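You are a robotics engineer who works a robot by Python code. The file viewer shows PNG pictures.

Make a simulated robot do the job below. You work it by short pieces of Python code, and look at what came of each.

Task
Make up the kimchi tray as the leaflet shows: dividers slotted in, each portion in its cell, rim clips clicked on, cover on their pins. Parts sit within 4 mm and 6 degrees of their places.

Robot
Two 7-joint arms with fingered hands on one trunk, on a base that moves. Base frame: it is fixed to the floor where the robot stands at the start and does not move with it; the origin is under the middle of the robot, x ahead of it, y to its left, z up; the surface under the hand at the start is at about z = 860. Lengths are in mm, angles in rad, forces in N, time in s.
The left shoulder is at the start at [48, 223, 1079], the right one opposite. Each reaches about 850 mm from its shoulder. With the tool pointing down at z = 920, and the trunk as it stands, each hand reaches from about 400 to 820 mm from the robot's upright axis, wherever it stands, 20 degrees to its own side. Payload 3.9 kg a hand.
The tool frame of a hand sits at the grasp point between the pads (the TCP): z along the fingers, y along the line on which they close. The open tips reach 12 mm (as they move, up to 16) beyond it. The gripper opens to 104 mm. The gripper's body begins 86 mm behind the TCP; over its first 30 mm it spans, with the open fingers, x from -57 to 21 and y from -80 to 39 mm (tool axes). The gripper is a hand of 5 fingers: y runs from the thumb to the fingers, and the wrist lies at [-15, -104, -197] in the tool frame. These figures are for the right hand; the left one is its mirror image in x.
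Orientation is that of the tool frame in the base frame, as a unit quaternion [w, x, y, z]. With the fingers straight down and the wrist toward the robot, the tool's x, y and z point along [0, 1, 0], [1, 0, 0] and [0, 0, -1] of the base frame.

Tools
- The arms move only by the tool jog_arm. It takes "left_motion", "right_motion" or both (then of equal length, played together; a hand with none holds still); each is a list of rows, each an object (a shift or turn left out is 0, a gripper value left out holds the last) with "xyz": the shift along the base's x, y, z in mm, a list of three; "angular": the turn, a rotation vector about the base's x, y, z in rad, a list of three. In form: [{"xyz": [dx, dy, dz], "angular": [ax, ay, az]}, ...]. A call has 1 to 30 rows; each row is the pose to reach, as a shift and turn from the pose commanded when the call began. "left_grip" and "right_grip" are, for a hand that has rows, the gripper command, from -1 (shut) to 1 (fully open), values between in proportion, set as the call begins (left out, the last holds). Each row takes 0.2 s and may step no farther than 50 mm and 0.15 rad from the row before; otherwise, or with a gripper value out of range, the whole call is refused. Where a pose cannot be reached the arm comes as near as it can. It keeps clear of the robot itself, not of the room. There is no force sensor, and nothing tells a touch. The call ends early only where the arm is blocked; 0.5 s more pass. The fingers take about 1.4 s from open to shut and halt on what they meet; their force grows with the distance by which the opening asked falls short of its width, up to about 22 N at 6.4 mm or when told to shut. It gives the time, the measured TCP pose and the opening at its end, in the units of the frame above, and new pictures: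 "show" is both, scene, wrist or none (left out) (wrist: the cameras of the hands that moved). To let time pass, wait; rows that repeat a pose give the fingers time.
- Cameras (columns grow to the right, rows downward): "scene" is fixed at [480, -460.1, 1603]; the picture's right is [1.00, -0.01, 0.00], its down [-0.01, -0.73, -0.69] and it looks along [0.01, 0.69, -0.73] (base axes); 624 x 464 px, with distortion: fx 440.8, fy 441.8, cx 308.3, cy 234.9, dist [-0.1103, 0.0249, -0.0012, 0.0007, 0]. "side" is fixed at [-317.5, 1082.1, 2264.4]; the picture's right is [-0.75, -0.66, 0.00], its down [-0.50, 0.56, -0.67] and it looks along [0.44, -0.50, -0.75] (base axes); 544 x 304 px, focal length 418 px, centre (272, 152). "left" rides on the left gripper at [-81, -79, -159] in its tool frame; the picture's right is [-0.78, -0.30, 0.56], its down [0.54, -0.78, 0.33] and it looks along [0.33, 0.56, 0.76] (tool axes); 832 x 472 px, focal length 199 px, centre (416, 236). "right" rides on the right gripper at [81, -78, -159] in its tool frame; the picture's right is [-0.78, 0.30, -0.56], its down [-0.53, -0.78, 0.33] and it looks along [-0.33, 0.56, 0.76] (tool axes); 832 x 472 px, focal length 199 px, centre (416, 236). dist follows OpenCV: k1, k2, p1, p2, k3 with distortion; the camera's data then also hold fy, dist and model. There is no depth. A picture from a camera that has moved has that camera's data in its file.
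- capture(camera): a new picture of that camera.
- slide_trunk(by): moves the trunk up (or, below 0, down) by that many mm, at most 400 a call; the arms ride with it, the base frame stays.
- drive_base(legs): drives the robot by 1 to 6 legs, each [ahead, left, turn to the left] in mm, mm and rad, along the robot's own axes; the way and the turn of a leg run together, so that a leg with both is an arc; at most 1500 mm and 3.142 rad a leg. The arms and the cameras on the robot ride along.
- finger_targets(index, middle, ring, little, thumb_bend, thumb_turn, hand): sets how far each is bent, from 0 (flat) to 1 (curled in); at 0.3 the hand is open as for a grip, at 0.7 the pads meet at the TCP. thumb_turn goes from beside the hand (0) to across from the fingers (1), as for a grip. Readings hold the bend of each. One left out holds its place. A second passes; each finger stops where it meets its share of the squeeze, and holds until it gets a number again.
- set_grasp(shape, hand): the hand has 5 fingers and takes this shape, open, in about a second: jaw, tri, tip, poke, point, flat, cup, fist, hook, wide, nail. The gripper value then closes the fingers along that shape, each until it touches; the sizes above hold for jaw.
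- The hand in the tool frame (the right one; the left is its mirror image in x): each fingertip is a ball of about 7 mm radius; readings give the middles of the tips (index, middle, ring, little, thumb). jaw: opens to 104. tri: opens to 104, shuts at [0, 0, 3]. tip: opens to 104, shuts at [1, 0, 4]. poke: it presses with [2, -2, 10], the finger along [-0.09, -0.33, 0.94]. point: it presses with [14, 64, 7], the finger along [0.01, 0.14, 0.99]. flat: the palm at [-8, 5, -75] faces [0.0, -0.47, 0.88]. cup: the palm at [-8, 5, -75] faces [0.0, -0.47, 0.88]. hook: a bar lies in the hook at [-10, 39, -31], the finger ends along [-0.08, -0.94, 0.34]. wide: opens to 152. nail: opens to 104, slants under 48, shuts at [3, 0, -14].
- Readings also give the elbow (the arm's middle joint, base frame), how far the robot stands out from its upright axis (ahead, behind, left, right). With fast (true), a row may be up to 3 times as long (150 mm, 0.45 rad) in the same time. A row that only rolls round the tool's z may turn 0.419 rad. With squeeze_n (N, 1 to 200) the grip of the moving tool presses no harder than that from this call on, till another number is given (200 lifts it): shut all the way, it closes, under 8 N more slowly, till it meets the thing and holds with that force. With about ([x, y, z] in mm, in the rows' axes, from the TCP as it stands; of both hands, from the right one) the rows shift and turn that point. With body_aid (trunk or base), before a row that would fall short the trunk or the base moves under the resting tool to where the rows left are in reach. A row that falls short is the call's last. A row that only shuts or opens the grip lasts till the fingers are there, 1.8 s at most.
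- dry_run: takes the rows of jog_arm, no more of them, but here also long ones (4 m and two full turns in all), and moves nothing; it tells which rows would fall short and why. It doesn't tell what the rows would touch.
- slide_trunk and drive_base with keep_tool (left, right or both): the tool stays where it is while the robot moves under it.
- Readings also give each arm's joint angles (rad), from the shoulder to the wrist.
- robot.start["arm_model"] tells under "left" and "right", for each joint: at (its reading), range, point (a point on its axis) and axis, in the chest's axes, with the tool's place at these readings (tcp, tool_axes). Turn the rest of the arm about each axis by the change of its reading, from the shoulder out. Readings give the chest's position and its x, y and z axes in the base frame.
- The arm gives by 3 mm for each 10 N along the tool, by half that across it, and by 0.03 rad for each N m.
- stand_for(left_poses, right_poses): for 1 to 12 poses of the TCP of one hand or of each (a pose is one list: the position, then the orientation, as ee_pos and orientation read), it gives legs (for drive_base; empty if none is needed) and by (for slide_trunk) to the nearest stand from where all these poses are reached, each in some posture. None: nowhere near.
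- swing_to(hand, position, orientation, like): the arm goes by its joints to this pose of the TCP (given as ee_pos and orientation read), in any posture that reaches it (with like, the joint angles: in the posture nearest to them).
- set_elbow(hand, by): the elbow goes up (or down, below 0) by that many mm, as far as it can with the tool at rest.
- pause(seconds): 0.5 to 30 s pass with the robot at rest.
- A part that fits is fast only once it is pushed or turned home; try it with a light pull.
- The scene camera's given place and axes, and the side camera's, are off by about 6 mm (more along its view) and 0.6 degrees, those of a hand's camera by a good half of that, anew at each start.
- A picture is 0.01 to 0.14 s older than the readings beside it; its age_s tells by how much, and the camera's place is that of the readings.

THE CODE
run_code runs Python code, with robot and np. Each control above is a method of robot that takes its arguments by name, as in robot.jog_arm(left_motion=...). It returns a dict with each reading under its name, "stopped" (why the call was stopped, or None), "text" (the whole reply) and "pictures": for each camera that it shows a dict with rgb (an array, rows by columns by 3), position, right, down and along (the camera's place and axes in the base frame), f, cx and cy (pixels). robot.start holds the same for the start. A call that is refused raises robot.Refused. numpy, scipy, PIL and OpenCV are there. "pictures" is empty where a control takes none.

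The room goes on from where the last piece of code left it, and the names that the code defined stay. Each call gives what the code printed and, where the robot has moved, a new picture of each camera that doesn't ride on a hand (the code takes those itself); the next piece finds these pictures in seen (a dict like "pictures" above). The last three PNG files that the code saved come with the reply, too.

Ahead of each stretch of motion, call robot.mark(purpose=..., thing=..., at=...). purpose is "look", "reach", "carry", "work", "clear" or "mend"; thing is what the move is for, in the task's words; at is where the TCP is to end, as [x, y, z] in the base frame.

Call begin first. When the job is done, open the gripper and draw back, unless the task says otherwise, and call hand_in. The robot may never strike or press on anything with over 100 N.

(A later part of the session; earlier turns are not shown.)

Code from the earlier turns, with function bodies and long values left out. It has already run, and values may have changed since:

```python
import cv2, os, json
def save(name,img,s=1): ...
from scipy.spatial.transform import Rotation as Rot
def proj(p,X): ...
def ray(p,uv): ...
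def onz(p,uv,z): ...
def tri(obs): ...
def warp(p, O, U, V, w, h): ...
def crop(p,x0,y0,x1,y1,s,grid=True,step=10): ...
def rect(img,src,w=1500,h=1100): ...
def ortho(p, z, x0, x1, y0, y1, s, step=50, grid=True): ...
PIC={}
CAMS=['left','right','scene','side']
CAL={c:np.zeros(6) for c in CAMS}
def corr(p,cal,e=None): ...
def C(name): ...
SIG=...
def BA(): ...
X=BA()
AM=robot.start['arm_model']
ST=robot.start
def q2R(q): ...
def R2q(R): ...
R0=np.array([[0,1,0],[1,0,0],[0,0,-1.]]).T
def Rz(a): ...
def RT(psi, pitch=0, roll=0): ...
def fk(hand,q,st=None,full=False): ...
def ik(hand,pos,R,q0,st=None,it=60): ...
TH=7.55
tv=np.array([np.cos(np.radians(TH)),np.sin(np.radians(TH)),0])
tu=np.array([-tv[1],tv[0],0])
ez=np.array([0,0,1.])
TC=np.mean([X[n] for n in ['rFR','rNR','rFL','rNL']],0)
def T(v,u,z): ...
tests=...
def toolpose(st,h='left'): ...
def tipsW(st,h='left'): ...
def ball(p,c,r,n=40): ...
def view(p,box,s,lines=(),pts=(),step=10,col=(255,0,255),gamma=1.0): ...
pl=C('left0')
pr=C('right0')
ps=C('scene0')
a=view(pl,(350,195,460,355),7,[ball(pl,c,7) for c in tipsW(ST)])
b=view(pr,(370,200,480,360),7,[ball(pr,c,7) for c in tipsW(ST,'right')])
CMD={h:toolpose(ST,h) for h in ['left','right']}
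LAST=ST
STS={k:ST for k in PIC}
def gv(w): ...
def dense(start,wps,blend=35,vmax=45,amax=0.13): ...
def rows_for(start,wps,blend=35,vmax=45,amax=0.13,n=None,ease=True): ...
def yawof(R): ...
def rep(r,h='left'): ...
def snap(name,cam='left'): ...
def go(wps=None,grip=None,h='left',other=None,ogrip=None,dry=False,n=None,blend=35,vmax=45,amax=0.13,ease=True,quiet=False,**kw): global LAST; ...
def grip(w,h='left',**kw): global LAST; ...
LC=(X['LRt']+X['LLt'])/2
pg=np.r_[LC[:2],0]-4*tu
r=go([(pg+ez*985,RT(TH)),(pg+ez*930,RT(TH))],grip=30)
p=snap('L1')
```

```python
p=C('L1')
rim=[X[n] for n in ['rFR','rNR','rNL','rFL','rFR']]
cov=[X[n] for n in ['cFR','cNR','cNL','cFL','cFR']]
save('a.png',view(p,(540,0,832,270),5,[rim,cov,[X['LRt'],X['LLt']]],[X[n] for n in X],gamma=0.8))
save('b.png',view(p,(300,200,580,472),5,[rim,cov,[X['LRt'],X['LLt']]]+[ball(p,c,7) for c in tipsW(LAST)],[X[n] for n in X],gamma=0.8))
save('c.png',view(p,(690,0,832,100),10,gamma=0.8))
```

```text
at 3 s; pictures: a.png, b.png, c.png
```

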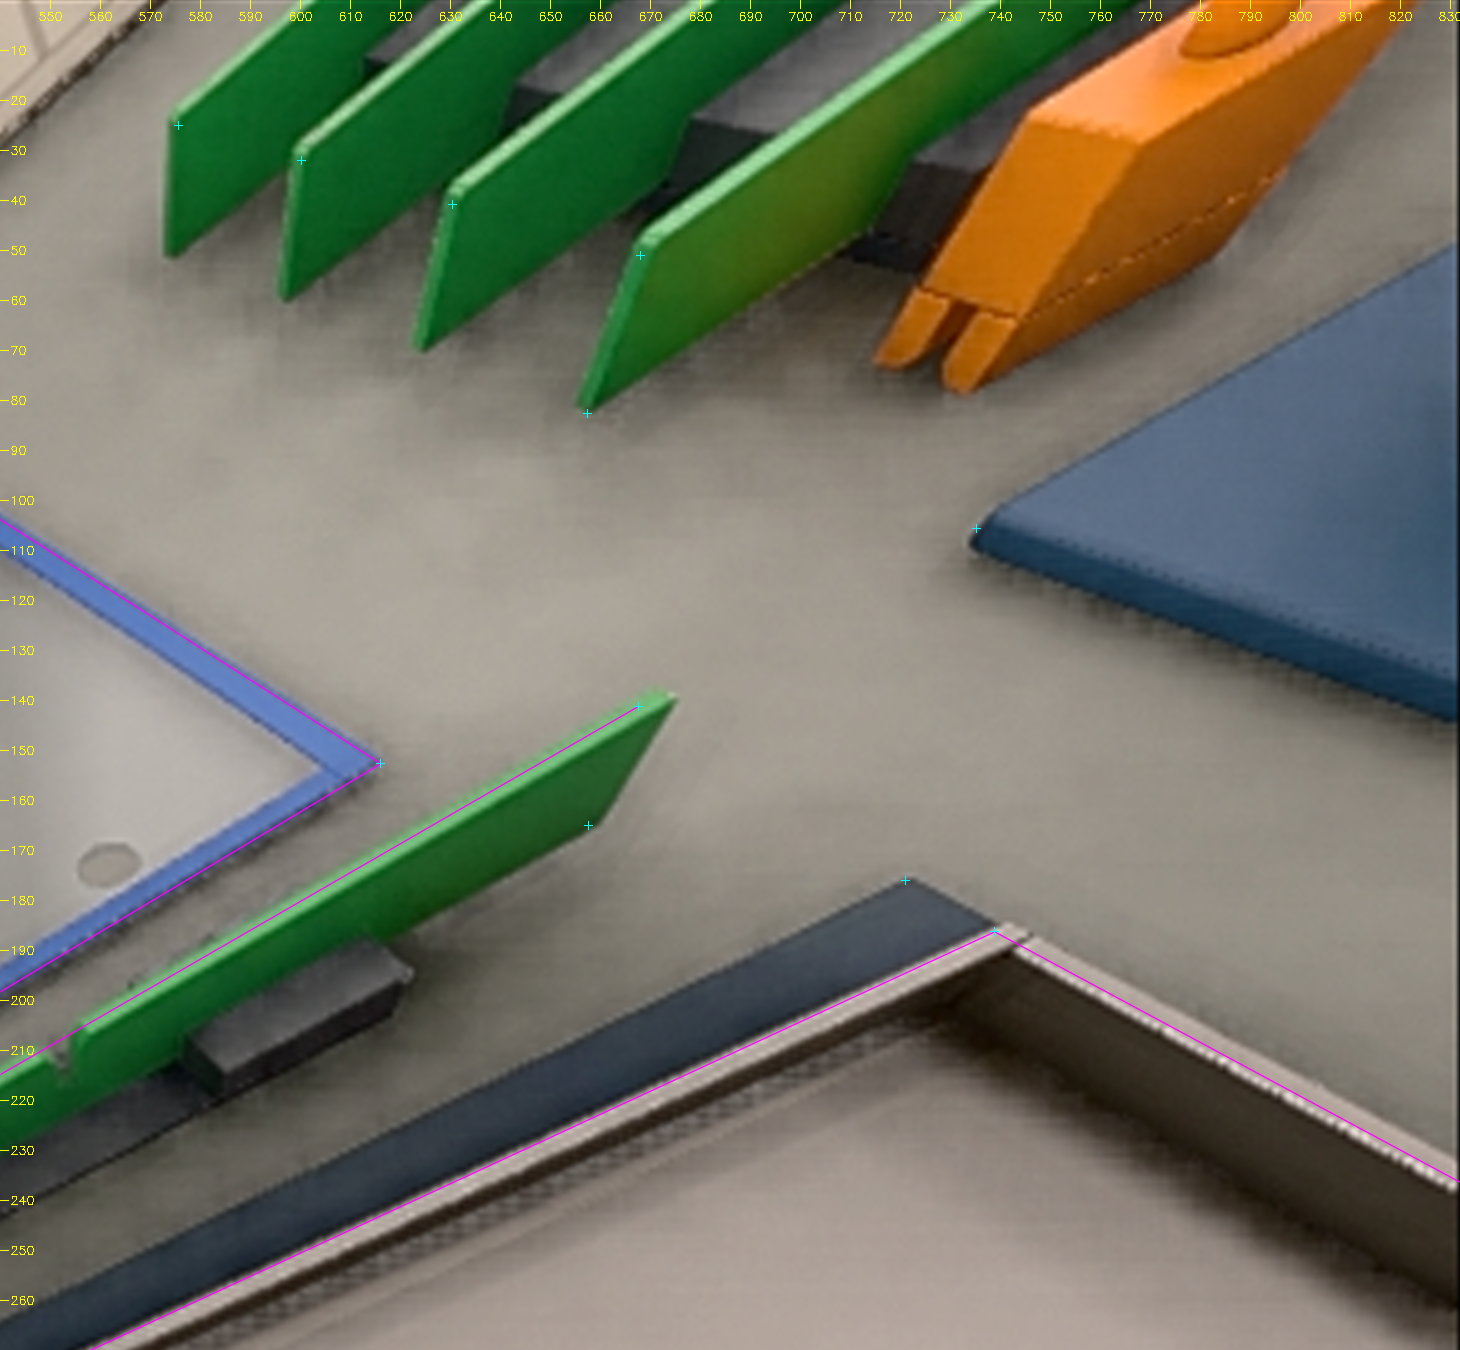

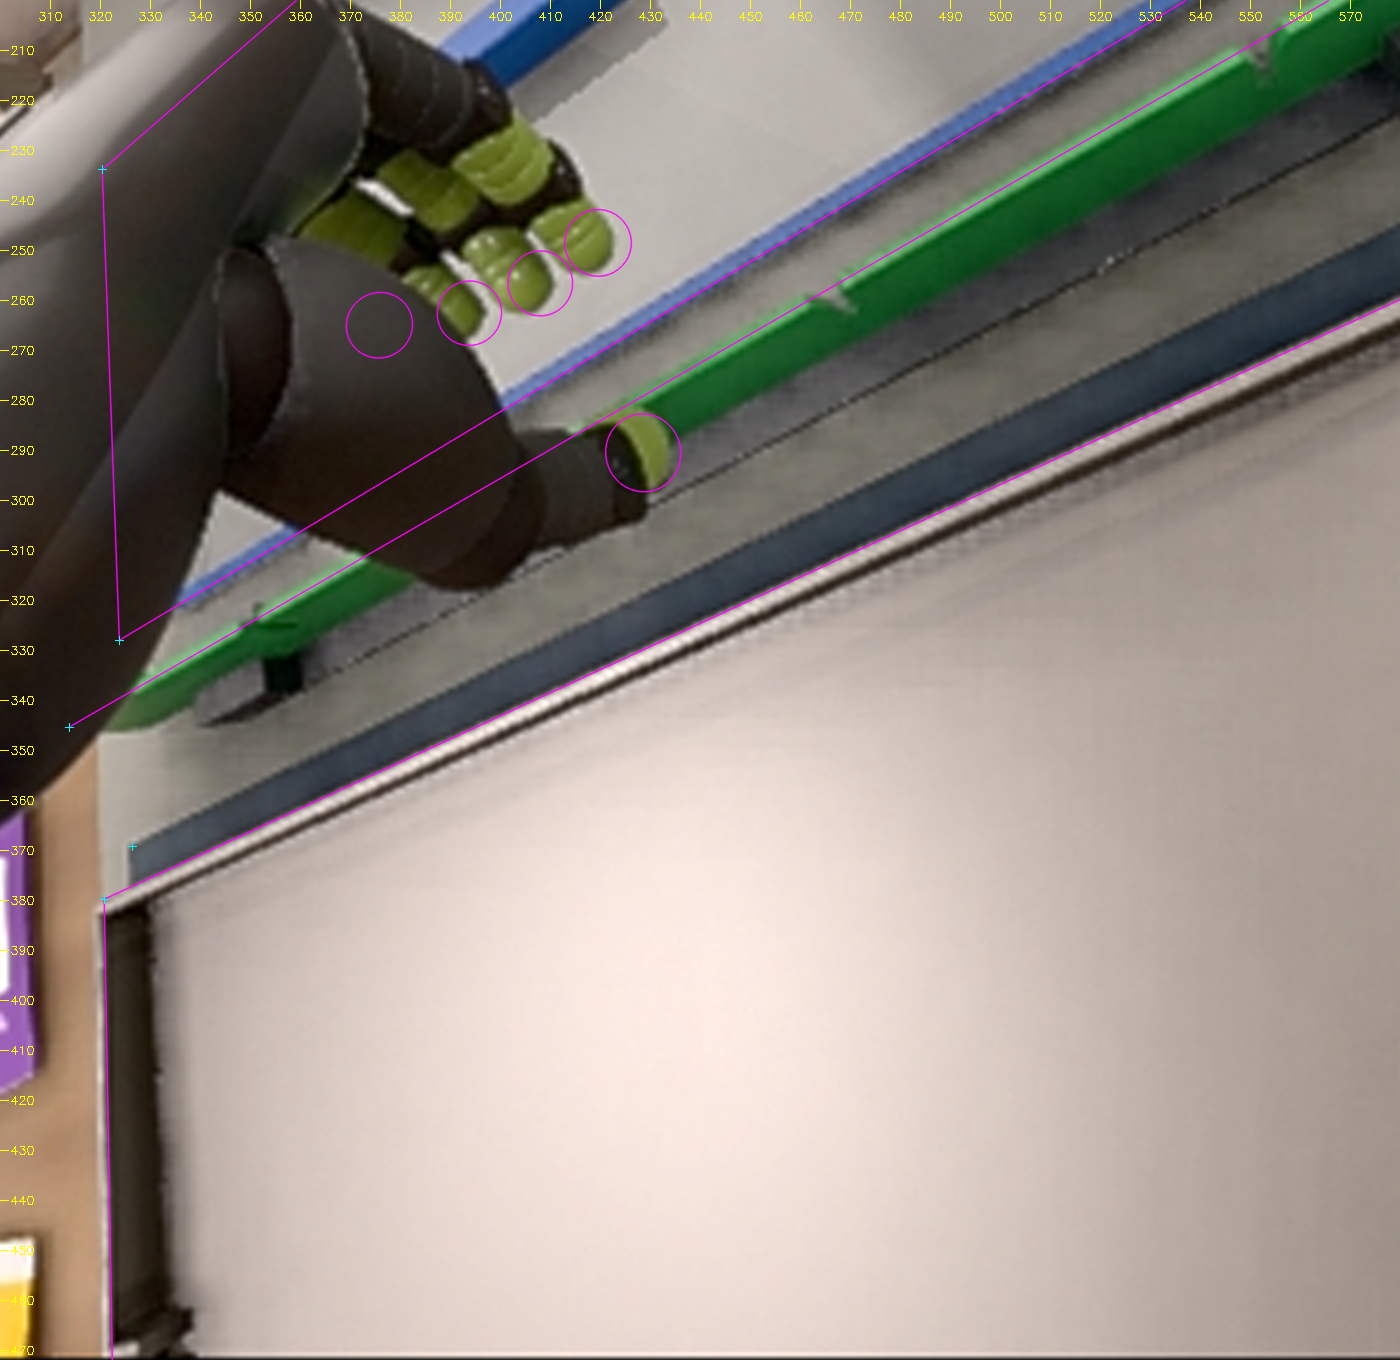

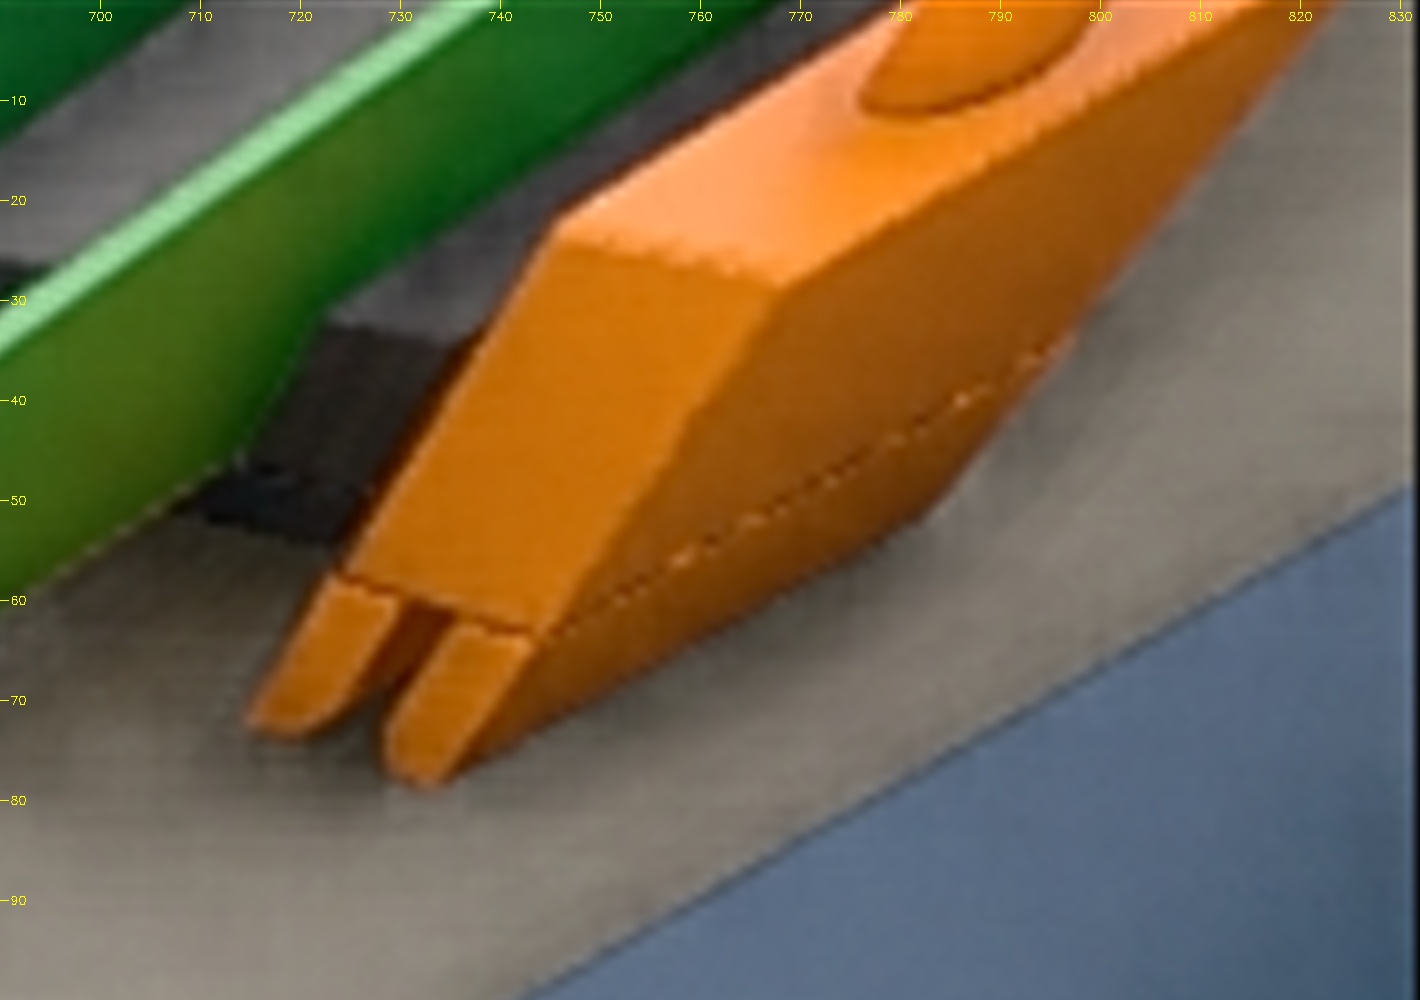

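```python
from scipy.ndimage import map_coordinates, gaussian_filter1d
import itertools,time
# ---- object model: boxes: [cx,cy,ztop, half_v, half_u, height, yaw(deg), tilt about v, tilt about u]
def boxR(b): return Rz(np.radians(b[6]))@Rot.from_rotvec([np.radians(b[7]),np.radians(b[8]),0]).as_matrix()
def boxP(b,S):
    S=np.asarray(S,float); L=np.stack([S[...,0]*b[3],S[...,1]*b[4],(S[...,2]-1)/2*b[5]],-1)
    return np.array(b[:3])+L@boxR(b).T
EDG=[]
for ax in range(3):
    o=[i for i in range(3) if i!=ax]
    for s1 in(-1,1):
        for s2 in(-1,1):
            a=np.zeros(3);a[o[0]]=s1;a[o[1]]=s2;b=a.copy();a[ax]=-1;b[ax]=1
            EDG.append((a,b,(o[0],s1),(o[1],s2)))
def boxlines(b): return [boxP(b,[a,c]) for a,c,_,_ in EDG]
def sil(p,b):
    R=boxR(b);out=[]
    def front(f):
        s=np.zeros(3);s[f[0]]=f[1]; return (p['position']-boxP(b,s))@R[:,f[0]]*f[1]>0
    return [(a,c) for a,c,f1,f2 in EDG if front(f1)!=front(f2)]
def isgreen(c): return (c[...,1]>1.25*c[...,0])&(c[...,1]>1.2*c[...,2])&(c[...,1]>25)
def isgreenL(c): return (c[...,1]>1.12*c[...,0])&(c[...,1]>1.1*c[...,2])&(c[...,1]>25)&(c[...,0]<1.6*c[...,2]+25)
def isblue(c): return (c[...,2]>1.15*c[...,0])&(c[...,2]>1.02*c[...,1])&(c[...,2]>18)
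def isorange(c): return (c[...,0]>1.3*c[...,1])&(c[...,0]>1.9*c[...,2])&(c[...,0]>60)
def isgrey(c): return (c.max(-1)<1.3*c.min(-1))&(c.max(-1)>55)
CLS={'green':lambda i,o:isgreenL(i)&~isgreenL(o),'blue':lambda i,o:isblue(i)&~isblue(o)&isgrey(o),'orange':lambda i,o:isorange(i)&~isorange(o),
     'rimo':lambda i,o:isgrey(i)&(i.sum(-1)>o.sum(-1)+90),'rimi':lambda i,o:isgrey(o)&(o.sum(-1)>i.sum(-1)+120)}
HM=np.zeros((472,832),np.uint8)
cv2.fillPoly(HM,[np.int32([[0,285],[135,275],[160,262],[232,262],[335,190],[372,190],[412,215],[430,245],[440,290],[430,312],[400,322],[380,320],[350,305],[332,340],[300,372],[262,435],[232,472],[0,472]])],1)
HM0=HM.copy();cv2.fillPoly(HM0,[np.int32([[380,280],[440,300],[455,345],[410,345],[370,320]])],1)
MASK={'left':HM0,'right':HM0[:,::-1].copy()}
def edges(p,b,cls,r=3,mask=None,sp=3,E=None,off=1.3,ming=6):
    img=p['rgb'].astype(np.float32);H,W=img.shape[:2]
    E=E if E is not None else (sil(p,b) if cls[:3]!='rim' else [(a,c) for a,c,_,_ in EDG if a[2]==1 and c[2]==1])
    So=[];Mo=[];No=[]
    for a,c in E:
        t=np.linspace(0,1,400)[:,None];S=a+(c-a)*t;Xw=boxP(b,S)
        ok=(Xw-p['position'])@p['along']>30
        if ok.sum()<5: continue
        S=S[ok];uv=proj(p,Xw[ok]);s=np.r_[0,np.cumsum(np.linalg.norm(np.diff(uv,axis=0),axis=1))]
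        if s[-1]<6: continue
        ss=np.arange(2.5,s[-1]-2.4,sp);ss=ss+(s[-1]-2.5-ss[-1])/2
        S=np.stack([np.interp(ss,s,S[:,j]) for j in range(3)],1)
        uv=proj(p,boxP(b,S));tg=proj(p,boxP(b,S+(c-a)*1e-3))-uv;tg/=np.linalg.norm(tg,axis=1)[:,None]
        n=np.stack([-tg[:,1],tg[:,0]],1)
        ax=np.argmax(np.abs(c-a));Sin=S.copy()
        for j in range(3):
            if j!=ax and not(cls[:3]=='rim' and j==2): Sin[:,j]*=0.9
        n*=np.sign(((uv-proj(p,boxP(b,Sin)))*n).sum(1))[:,None]
        ok=(uv[:,0]>6)&(uv[:,0]<W-7)&(uv[:,1]>6)&(uv[:,1]<H-7)
        S,uv,n,tg=S[ok],uv[ok],n[ok],tg[ok]
        if mask is not None and len(uv):
            ok=mask[uv[:,1].astype(int),uv[:,0].astype(int)]==0;S,uv,n,tg=S[ok],uv[ok],n[ok],tg[ok]
        if not len(uv): continue
        ts=np.arange(-r-3,r+3.01,0.25)
        Q=uv[:,None,None]+ts[None,:,None,None]*n[:,None,None]+np.array([-1,0,1.])[None,None,:,None]*tg[:,None,None]
        pr=np.stack([map_coordinates(img[...,k],[Q[...,1],Q[...,0]],order=1,mode='nearest').mean(2) for k in range(3)],-1)
        g=np.linalg.norm(gaussian_filter1d(pr,1.6,axis=1,order=1),axis=2)*4
        k=int(round(off*4))
        good=CLS[cls](np.roll(pr,k,1),np.roll(pr,-k,1))&(g>=np.roll(g,1,1))&(g>np.roll(g,-1,1))&(np.abs(ts)<=r)&(g>ming)
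        sc=np.where(good,g*np.exp(-(ts/(1.5*r))**2),-1);j=sc.argmax(1);ii=np.arange(len(j));ok=sc[ii,j]>0
        j=np.clip(j,1,len(ts)-2);y0,y1,y2=g[ii,j-1],g[ii,j],g[ii,j+1]
        tt=ts[j]+0.25*0.5*(y0-y2)/np.minimum(y0-2*y1+y2,-1e-6)
        So.append(S[ok]);Mo.append((uv+tt[:,None]*n)[ok]);No.append(n[ok])
    if not So: return np.zeros((0,3)),np.zeros((0,2)),np.zeros((0,2))
    return np.concatenate(So),np.concatenate(Mo),np.concatenate(No)
def cen(ns): return np.mean([X[n] for n in ns],0)
V=dict(zt=860.,th=7.55,tx=359.4,ty=440.8,tz=881.,tv=95.,tu=228.5,tw=3.,
  mx=359.2,my=440.5,mz=862.,mv=110.,mu=240.5,mth=7.55,
  bx=445.8,by=-2.3,bz=865.,bv=125.,bu=165.5,bth=7.7,
  cx=633.3,cy=489.8,cz=864.,cv=106.5,cu=227.7,cth=7.5,
  Lx=500.,Ly=459.,Lz=894.,Lu=224.5,Lth=7.6,dt=1.6,dh=30.,
  dz=895.,du=91.,dth=7.6)
for i in range(4):
    c=cen(['d%dL'%(i+1),'d%dR'%(i+1)]);V['d%dx'%(i+1)]=c[0];V['d%dy'%(i+1)]=c[1]
V.update(kv=7.,ku=13.,kz=897.,k1x=580.3,k1y=146.6,k1th=0.,k2x=699.4,k2y=-33.7,k2th=-20.,k3x=680.,k3y=-112.,k3th=-45.,k4x=807.6,k4y=442.,k4th=-52.)
OB={'rimo':(lambda V:[V['tx'],V['ty'],V['tz'],V['tv'],V['tu'],19,V['th'],0,0],'rimo'),
 'rimi':(lambda V:[V['tx'],V['ty'],V['tz'],V['tv']-V['tw'],V['tu']-V['tw'],16,V['th'],0,0],'rimi'),
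 'mat':(lambda V:[V['mx'],V['my'],V['mz'],V['mv'],V['mu'],1.0,V['mth'],0,0],'blue'),
 'board':(lambda V:[V['bx'],V['by'],V['bz'],V['bv'],V['bu'],V['bz']-V['zt'],V['bth'],0,0],'blue'),
 'cover':(lambda V:[V['cx'],V['cy'],V['cz'],V['cv'],V['cu'],0.5,V['cth'],0,0],'blue'),
 'long':(lambda V:[V['Lx'],V['Ly'],V['Lz'],V['dt'],V['Lu'],V['dh'],V['Lth'],0,0],'green')}
for i in '1234':
    OB['d'+i]=(lambda V,i=i:[V['d'+i+'x'],V['d'+i+'y'],V['dz'],V['dt'],V['du'],V['dh'],V['dth'],0,0],'green')
    OB['k'+i]=(lambda V,i=i:[V['k'+i+'x'],V['k'+i+'y'],V['kz'],V['kv'],V['ku'],V['kz']-V['zt'],V['k'+i+'th'],0,0],'orange')
USE={k:list(OB) for k in PIC}
PE={k:np.zeros(6) for k in PIC}
def C(name):
    c,p=PIC[name]; return corr(p,CAL[c],PE.get(name))
def overlay(name,box,s,obs=None,extra=(),meas=True,gamma=0.85,step=10):
    p=C(name);L=list(extra)
    for o in (obs if obs is not None else USE[name]):
        b=OB[o][0](V)
        L+=[boxP(b,[a,c]) for a,c in (sil(p,b) if o[:3]!='rim' else [(a,c) for a,c,_,_ in EDG if a[2]==1 and c[2]==1])]
    im=view(p,box,s,L,gamma=gamma,step=step)
    if meas:
        for (k,o),(S,M,N) in MEAS.items():
            if k==name and (obs is None or o in obs):
                for m in M: cv2.circle(im,(int(round((m[0]-box[0])*s)),int(round((m[1]-box[1])*s))),1,(255,255,0),-1)
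    return im
MEAS={}
save('a.png',overlay('scene0',(335,140,450,400),5,meas=False))
save('b.png',overlay('left0',(380,0,700,200),4.5,meas=False))
```

```text
at 3 s; pictures: a.png, b.png
```

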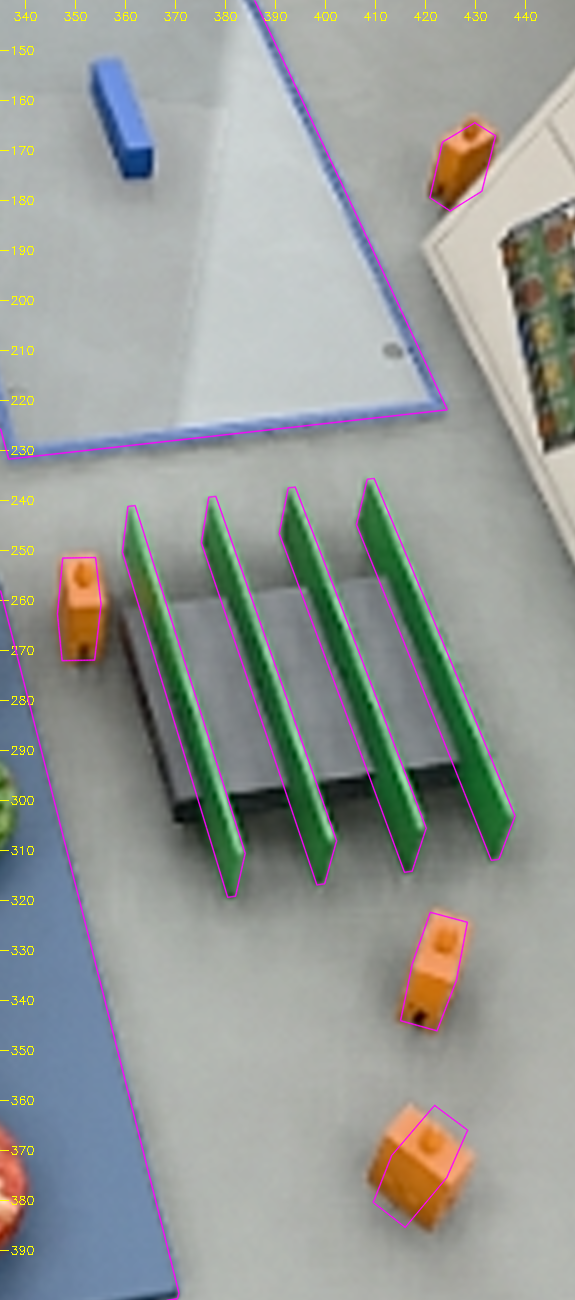

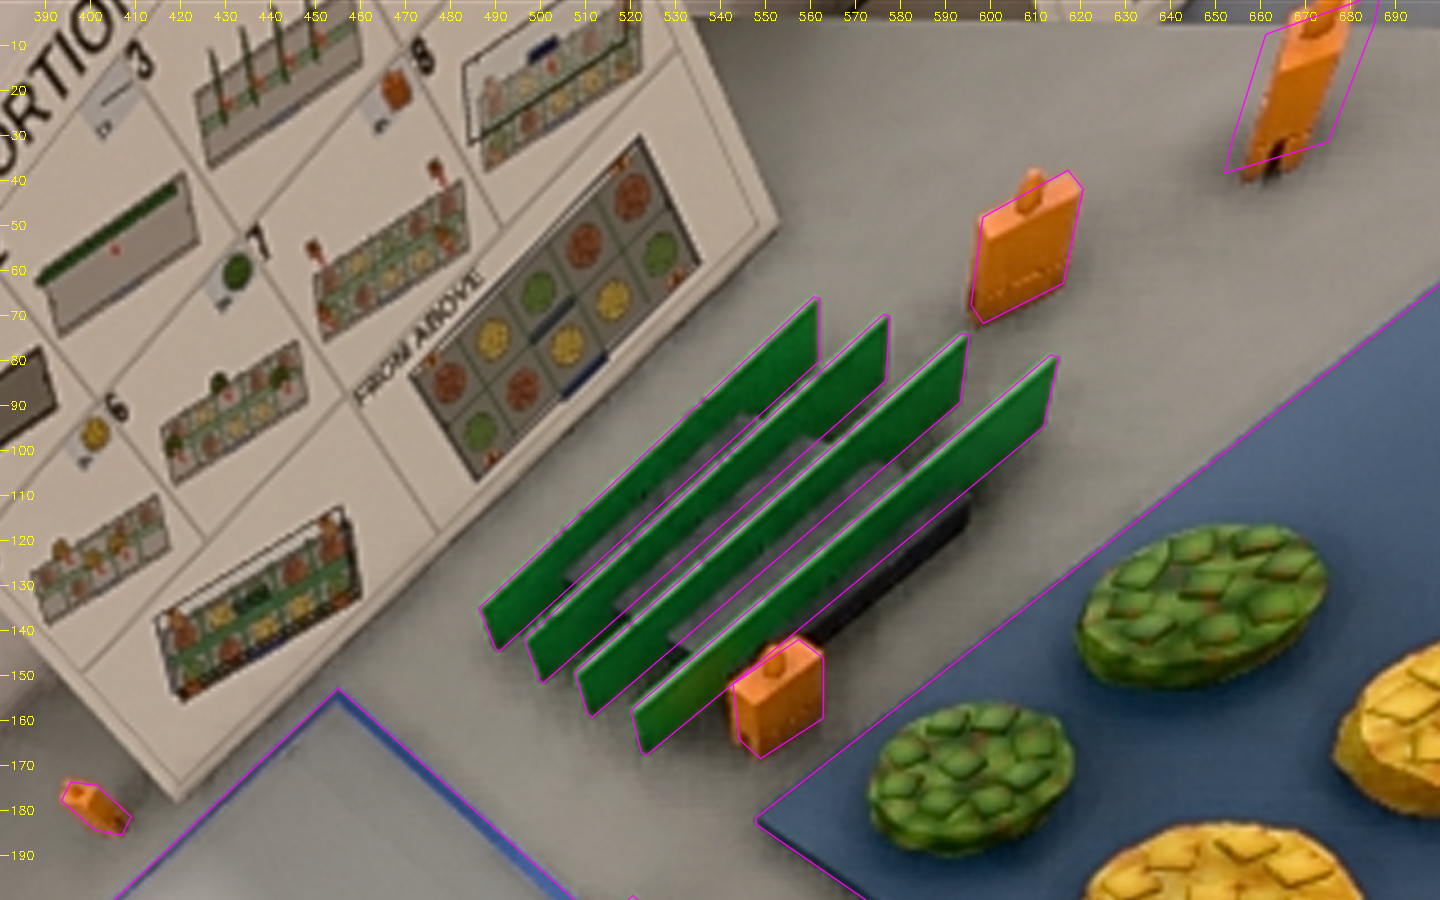

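```python
V['k3th']=42.;V['k3x']=679
MASKS={}
def measure(names,r=3):
    for k in names:
        p=C(k);cam=PIC[k][0]
        for o in USE[k]:
            MEAS[(k,o)]=edges(p,OB[o][0](V),OB[o][1],r,MASKS.get(k,MASK.get(cam)),sp=4 if cam in('left','right') else 3)
PSIG=np.array([.35,.35,.35,.001,.001,.001])
SIGE={'left':0.6,'right':0.6,'scene':0.6,'side':0.7}
def fitall(free=None,names=None,cams=CAMS,verbose=True,psig=None):
    free=list(V) if free is None else free; names=list(PIC) if names is None else names
    hn=[k for k in names if PIC[k][0] in('left','right')]
    items=[(k,o) for (k,o) in MEAS if k in names and o in USE[k] and len(MEAS[(k,o)][0])]
    v0=np.array([V[n] for n in free]);nv=len(free);nc=6*len(cams)
    def unpack(x):
        W=dict(V);W.update(zip(free,x[:nv]));cal=dict(CAL);pe=dict(PE)
        for i,c in enumerate(cams): cal[c]=x[nv+6*i:nv+6*i+6]*SIG[c]
        for i,k in enumerate(hn): pe[k]=x[nv+nc+6*i:nv+nc+6*i+6]*PSIG
        return W,cal,pe
    def res(x,sub=None):
        W,cal,pe=unpack(x);pc={};bx={};out=[]
        for (k,o) in (sub if sub is not None else items):
            if k not in pc: pc[k]=corr(PIC[k][1],cal[PIC[k][0]],pe.get(k))
            if o not in bx: bx[o]=OB[o][0](W)
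            S,M,N=MEAS[(k,o)];out.append(((proj(pc[k],boxP(bx[o],S))-M)*N).sum(1)/SIGE[PIC[k][0]])
        return out
    x=np.r_[v0,np.concatenate([CAL[c]/SIG[c] for c in cams]) if cams else [],np.concatenate([PE.get(k,np.zeros(6))/PSIG for k in hn]) if hn else []]
    offs=np.r_[0,np.cumsum([len(MEAS[i][0]) for i in items])];sl={it:slice(offs[i],offs[i+1]) for i,it in enumerate(items)}
    dep=[]
    for n in free:
        W=dict(V);W[n]+=1;oo={o for o in OB if list(OB[o][0](W))!=list(OB[o][0](V))};dep.append([it for it in items if it[1] in oo])
    for c in cams: dep+=[[it for it in items if PIC[it[0]][0]==c]]*6
    for k in hn: dep+=[[it for it in items if it[0]==k]]*6
    pw=np.r_[np.full(nv,1/5.),np.ones(len(x)-nv)];x0=np.r_[v0,np.zeros(len(x)-nv)]
    for itn in range(6):
        r=np.concatenate(res(x))
        if itn in(0,2):
            J=np.zeros((len(r),len(x)))
            for j in range(len(x)):
                xx=x.copy();xx[j]+=1e-3
                for it,rr in zip(dep[j],res(xx,dep[j])): J[sl[it],j]=(rr-r[sl[it]])/1e-3
        w=1/(1+(r/(2.0 if itn<2 else 0.8))**2)*0.3
        A=(J.T*w)@J+np.diag(pw**2);x=x-np.linalg.solve(A,J.T@(w*r)+pw**2*(x-x0))
    W,cal,pe=unpack(x);V.update(W);CAL.update(cal);PE.update(pe);sd=np.sqrt(np.diag(np.linalg.inv(A)))
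    if verbose:
        print(' '.join('%s=%.2f(%.2f)'%(n,V[n],s) for n,s in zip(free,sd)))
        for i,c in enumerate(cams): print(c,CAL[c][:3],CAL[c][3:]*1000,'sd',sd[nv+6*i:nv+6*i+6]*SIG[c]*[1,1,1,1e3,1e3,1e3])
        r=np.concatenate(res(x))
        for k in names:
            rr=[r[sl[it]] for it in items if it[0]==k]
            if rr: rr=np.concatenate(rr)*SIGE[PIC[k][0]];print(k,len(rr),'med %.2f'%np.median(np.abs(rr)),PE.get(k,np.zeros(6))*[1,1,1,1e3,1e3,1e3])
t0=time.time()
for rr in [4,2.5,2]:
    measure(PIC,rr);fitall(verbose=rr==2)
print(time.time()-t0)
save('a.png',overlay('L1',(540,0,832,270),5))
save('b.png',overlay('left0',(340,130,720,472),4,step=20))
save('c.png',overlay('right0',(0,0,440,400),3.5,step=20))
```

```text
zt=861.35(1.35) th=7.48(0.12) tx=359.75(1.15) ty=439.43(1.19) tz=882.32(1.29) tv=95.06(0.19) tu=227.27(0.56) tw=2.77(0.07) mx=359.71(1.16) my=439.35(1.28) mz=861.94(1.34) mv=110.26(0.24) mu=239.89(0.84) mth=7.47(0.12) bx=445.74(1.17) by=-2.31(1.17) bz=867.64(1.40) bv=125.40(0.31) bu=165.08(0.46) bth=7.77(0.13) cx=632.56(1.29) cy=489.29(1.33) cz=864.75(1.38) cv=106.94(0.31) cu=228.50(0.77) cth=7.48(0.14) Lx=498.76(1.27) Ly=457.03(1.98) Lz=897.45(1.79) Lu=222.56(1.93) Lth=7.53(0.13) dt=1.36(0.22) dh=32.56(0.82) dz=898.76(1.42) du=91.09(0.48) dth=7.47(0.21) d1x=617.42(1.17) d1y=100.23(1.31) d2x=653.30(1.22) d2y=105.12(1.33) d3x=689.10(1.27) d3y=109.77(1.33) d4x=725.09(1.34) d4y=114.35(1.31) kv=7.50(0.22) ku=13.70(0.33) kz=899.31(1.45) k1x=580.64(1.14) k1y=147.12(1.17) k1th=4.81(1.44) k2x=698.52(1.35) k2y=-32.65(1.39) k2th=-24.38(2.60) k3x=678.46(1.45) k3y=-111.40(1.52) k3th=40.72(1.92) k4x=806.94(1.73) k4y=441.66(1.48) k4th=-55.32(2.28)
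left [ 0.41  1.77 -2.77] [-0.31 -1.22 -0.98] sd [1.23 1.12 1.18 1.68 1.86 1.86]
right [ 1.06 -1.27  3.36] [ 3.85 -1.58  1.92] sd [1.32 1.21 1.28 2.05 2.27 2.  ]
scene [-0.43 -3.42  7.17] [-1.45  2.36  4.62] sd [2.31 2.02 2.21 1.8  2.2  2.27]
side [ 0.68 -0.56  4.8 ] [-3.97  6.41  0.58] sd [3.5  3.66 3.94 2.09 2.03 2.67]
scene0 702 med 0.18 [0. 0. 0. 0. 0. 0.]
side0 316 med 0.18 [0. 0. 0. 0. 0. 0.]
left0 853 med 0.12 [-0.17  0.03  0.31  0.04 -0.07  0.55]
right0 838 med 0.09 [ 0.07 -0.03 -0.03  0.15 -0.12  0.05]
L1 697 med 0.07 [ 0.11 -0.02 -0.28 -0.02  0.04 -0.49]
4.520585060119629
at 3 s; pictures: a.png, b.png, c.png
```

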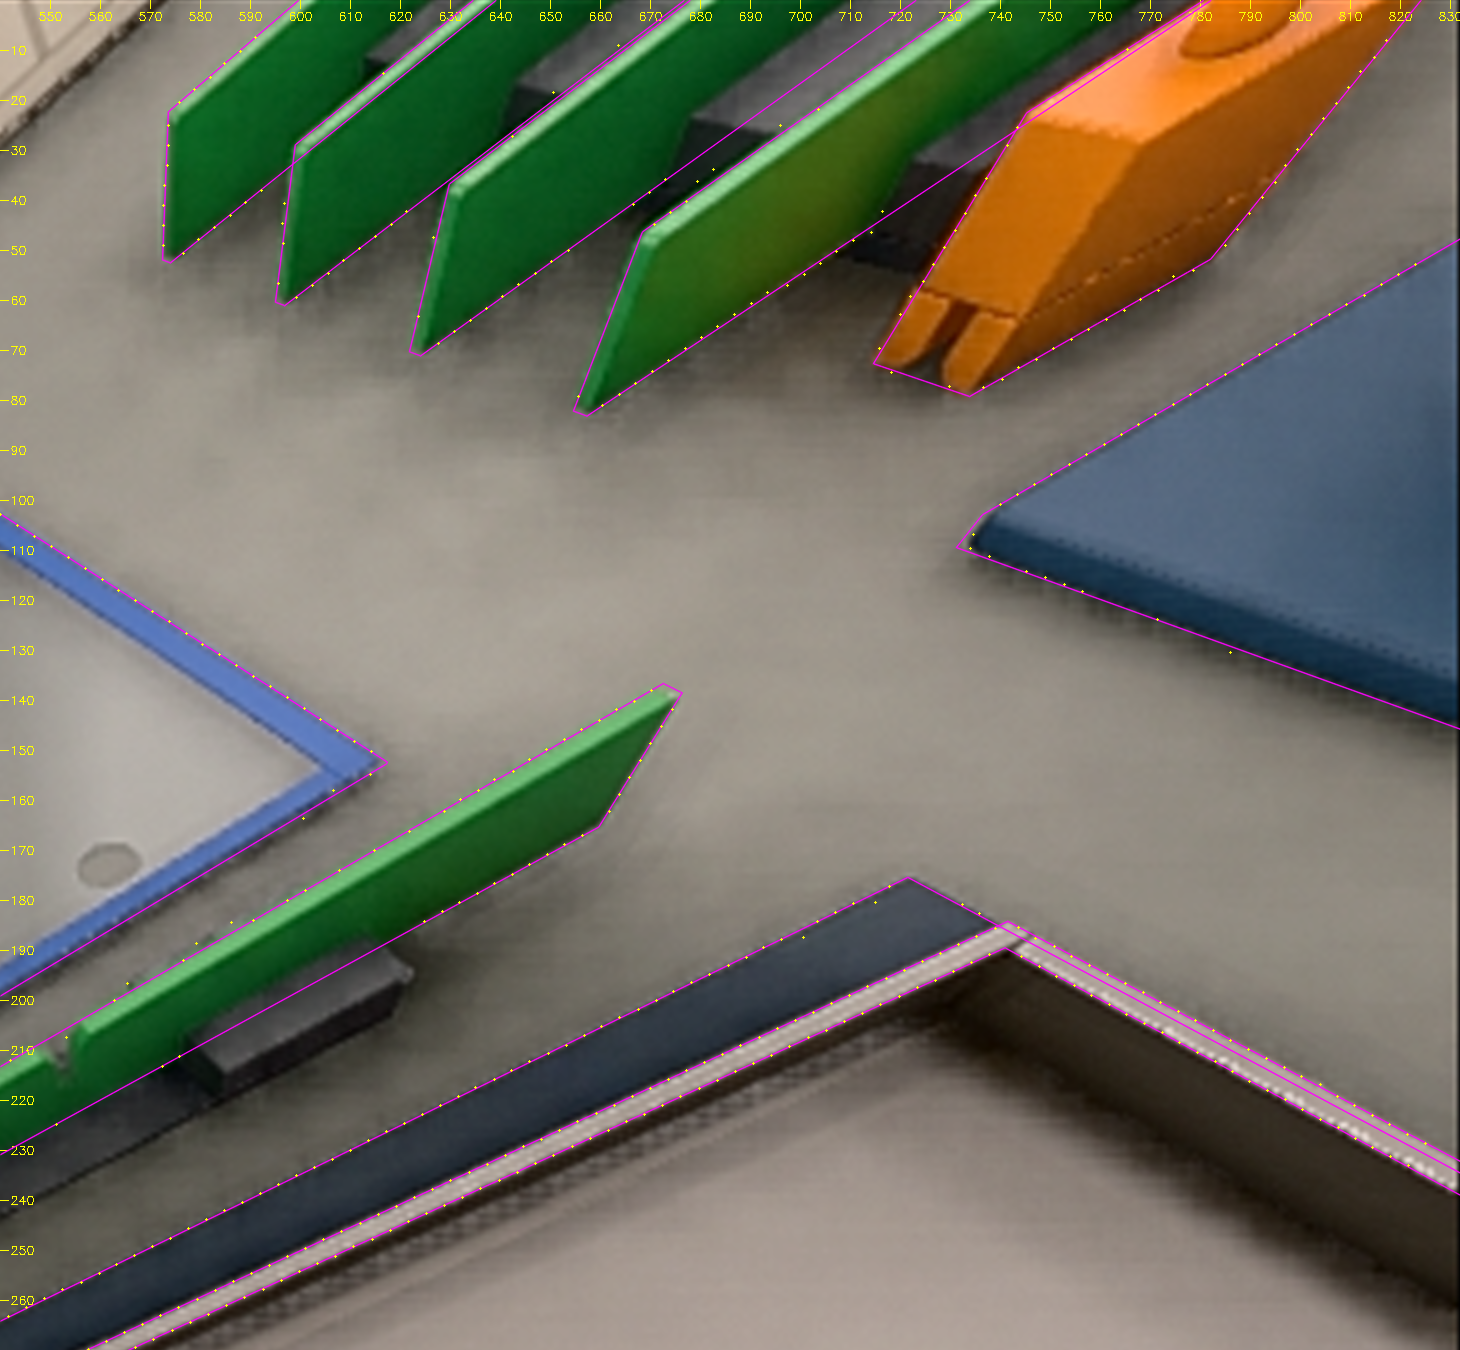

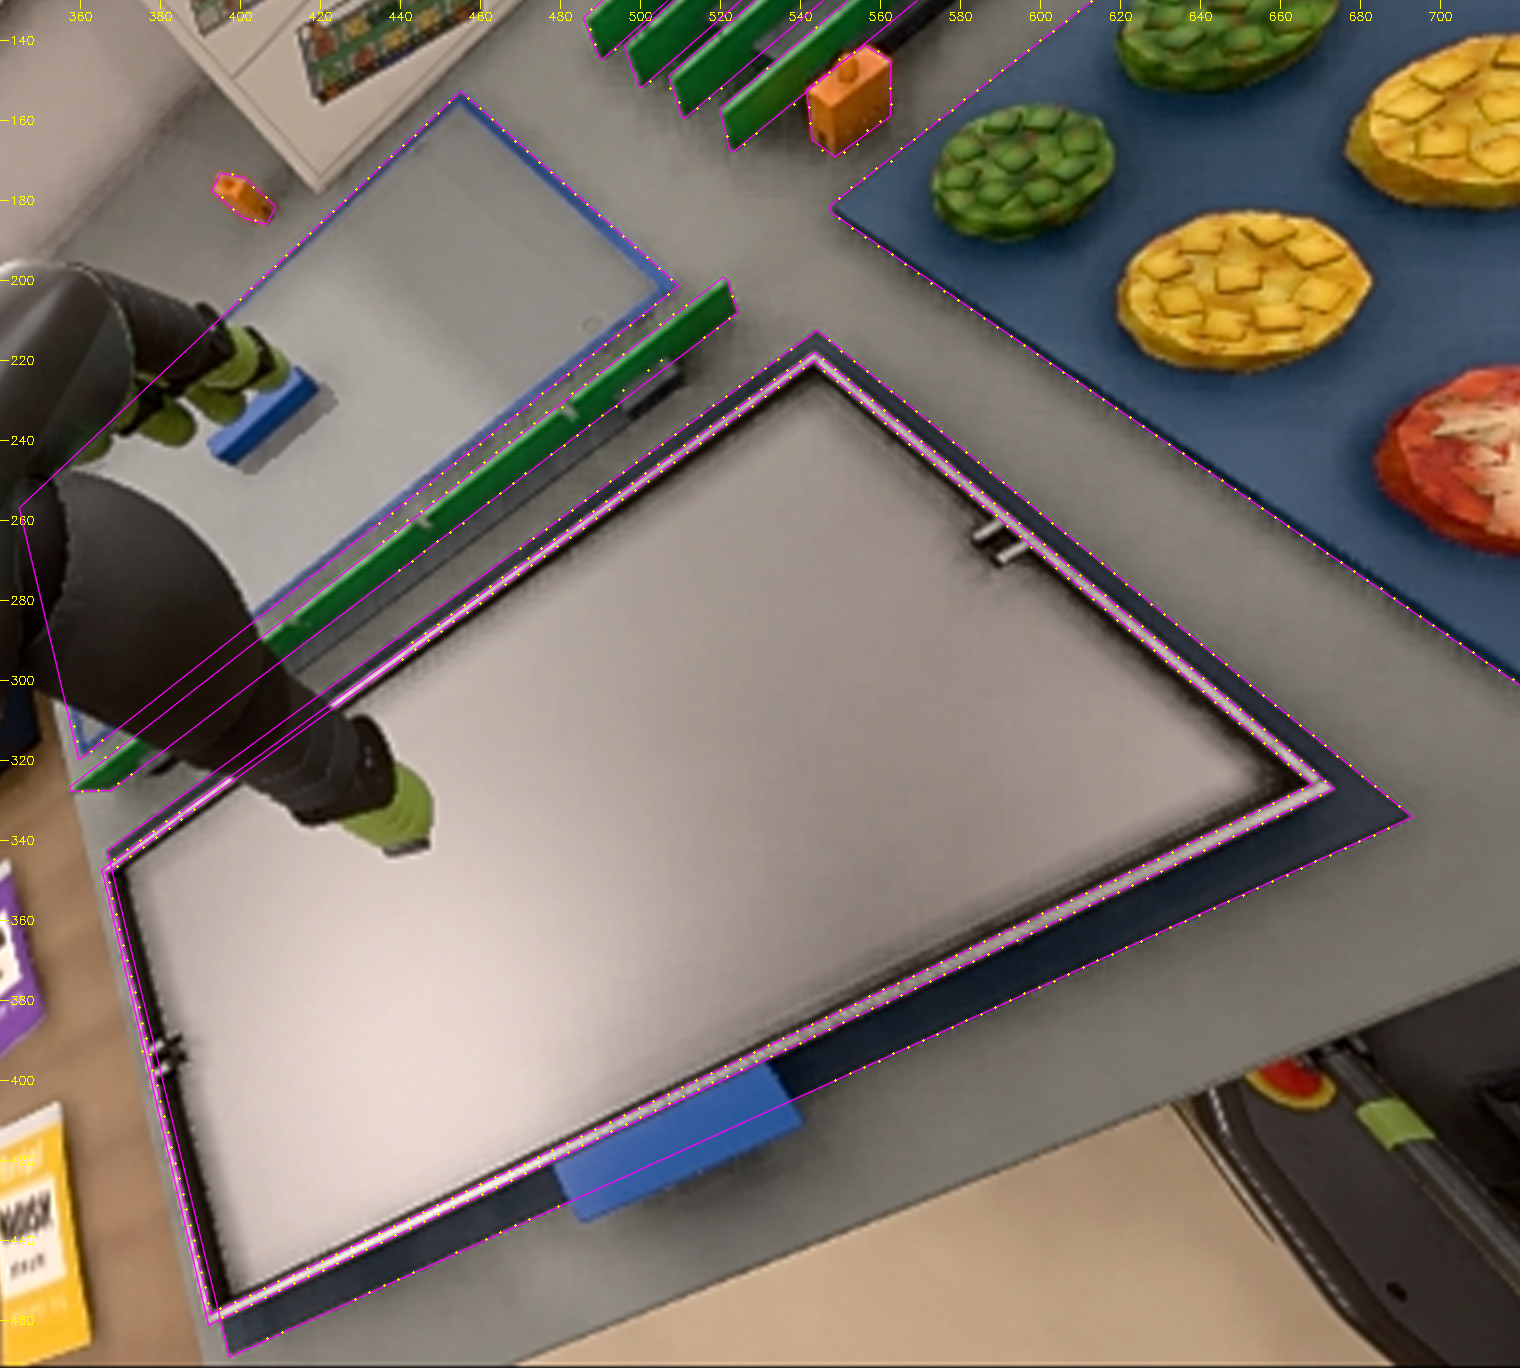

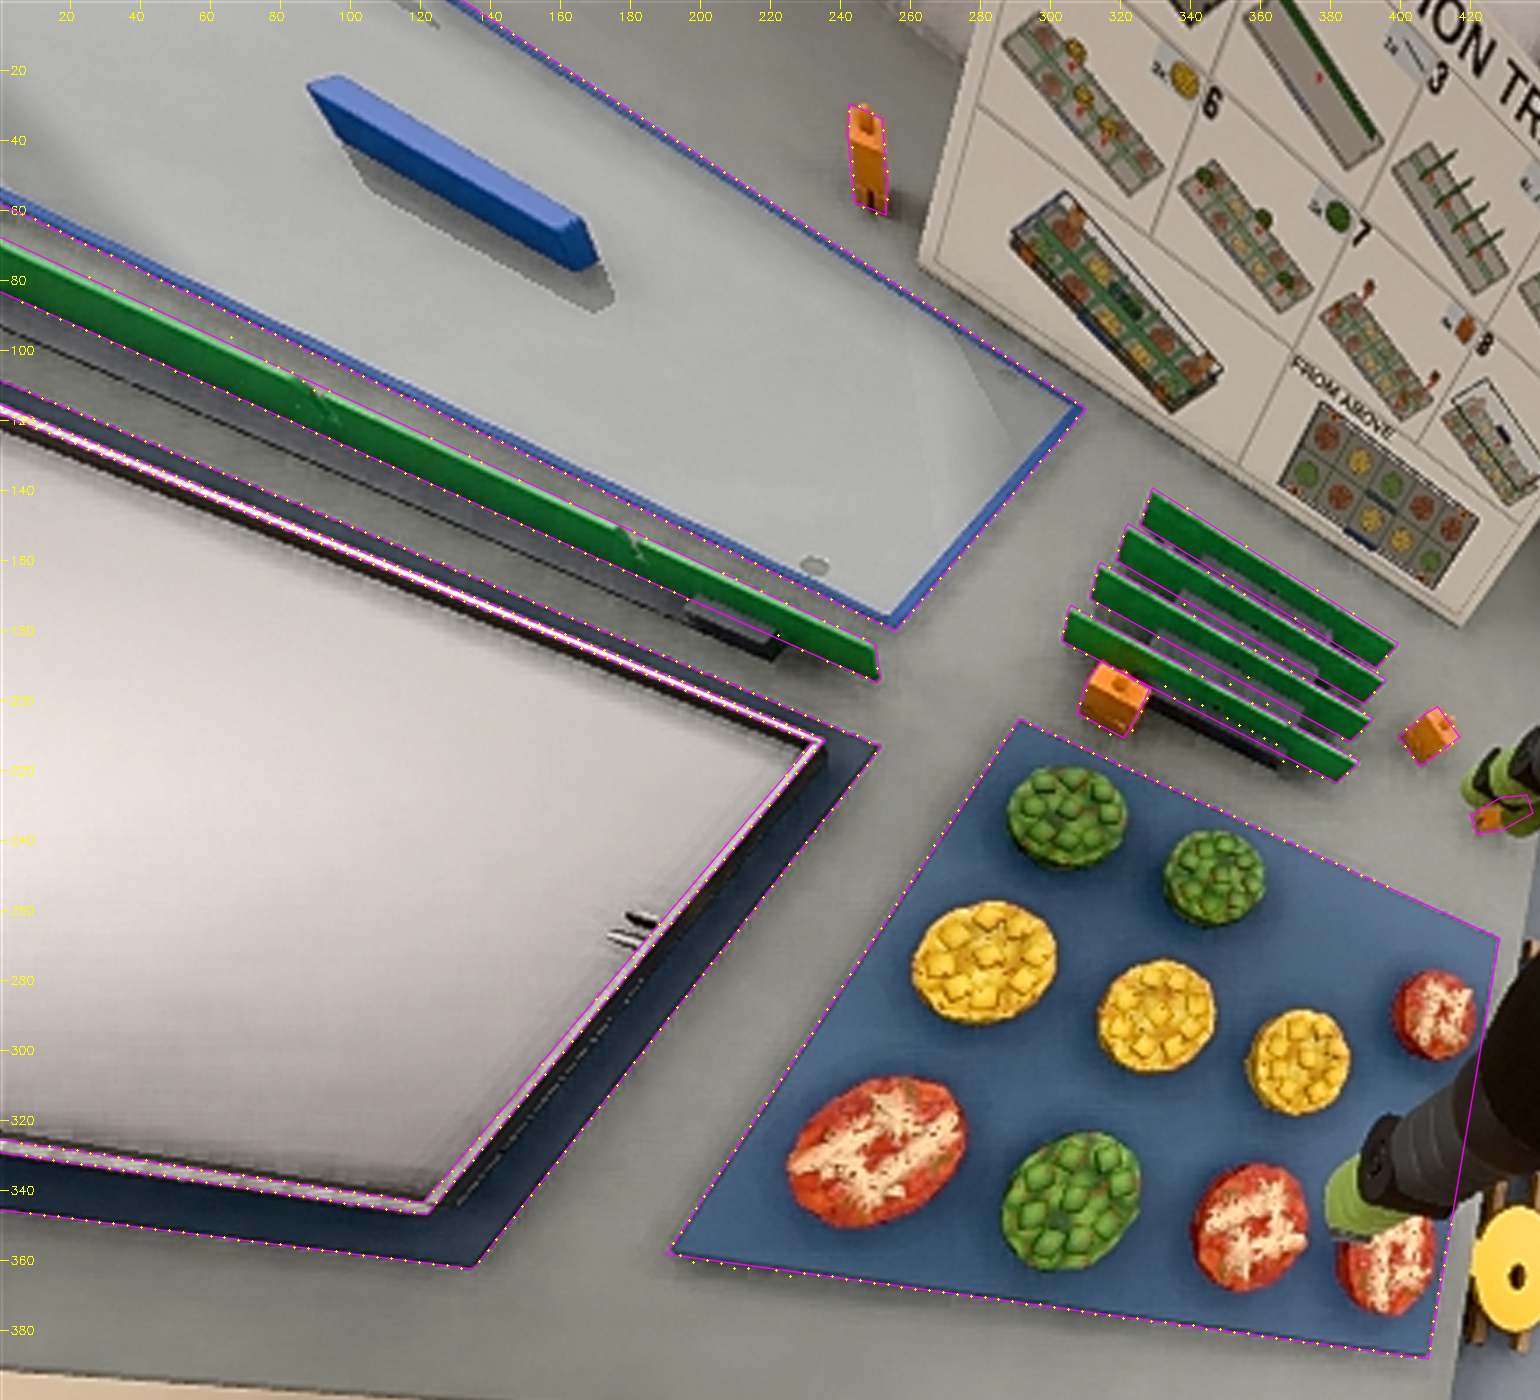

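```python
def frame():
    global TH,tv,tu,TC
    TH=V['th'];tv=np.array([np.cos(np.radians(TH)),np.sin(np.radians(TH)),0]);tu=np.array([-tv[1],tv[0],0]);TC=np.array([V['tx'],V['ty'],0])
frame()
def sync(h='left'): CMD[h]=toolpose(LAST,h)
sync()
g=np.array([V['Lx'],V['Ly'],890.5])-3*tu
robot.mark(purpose='reach',thing='long divider',at=g.tolist())
r=go([(g+ez*20,RT(7.5)),(g,RT(7.5))],vmax=22,blend=8)
p=snap('L2');USE['L2']=list(OB)
r=grip(0)
p=snap('L3');USE['L3']=list(OB)
a=overlay('L2',(330,190,600,360),5,['long'],[ball(C('L2'),c,7) for c in tipsW(STS['L2'])])
b=overlay('L3',(330,190,600,360),5,['long'],[ball(C('L3'),c,7) for c in tipsW(STS['L3'])])
save('a.png',np.vstack([a,b]))
save('b.png',overlay('L3',(0,0,832,472),2,step=50))
```

```text
left t 3.7 stop None pos [498.5 455.4 891.3] yaw 7.22 err [-0.65  1.34  0.8 ] [ 1.3  1.5 -4.9] w 29.2 q [ 0.75  1.35 -0.44  1.83  1.14 -1.23  0.5 ] chest [9.0, 1.0, 1082.5]
left t 5.6 stop None pos [498.3 455.4 891.1] yaw 6.81 err [-0.85  1.34  0.6 ] [  2.6   3.  -12.1] w 0.2 q [ 0.75  1.35 -0.44  1.83  1.14 -1.23  0.5 ] chest [8.9, 1.1, 1082.5]
tips [[-2.4, 6.0, 3.6], [11.6, 5.2, 4.0], [28.5, 4.6, 0.7], [43.5, 3.0, -12.1], [0.7, -6.8, 2.0]]
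at 6 s; pictures: scene, side, a.png, b.png
```

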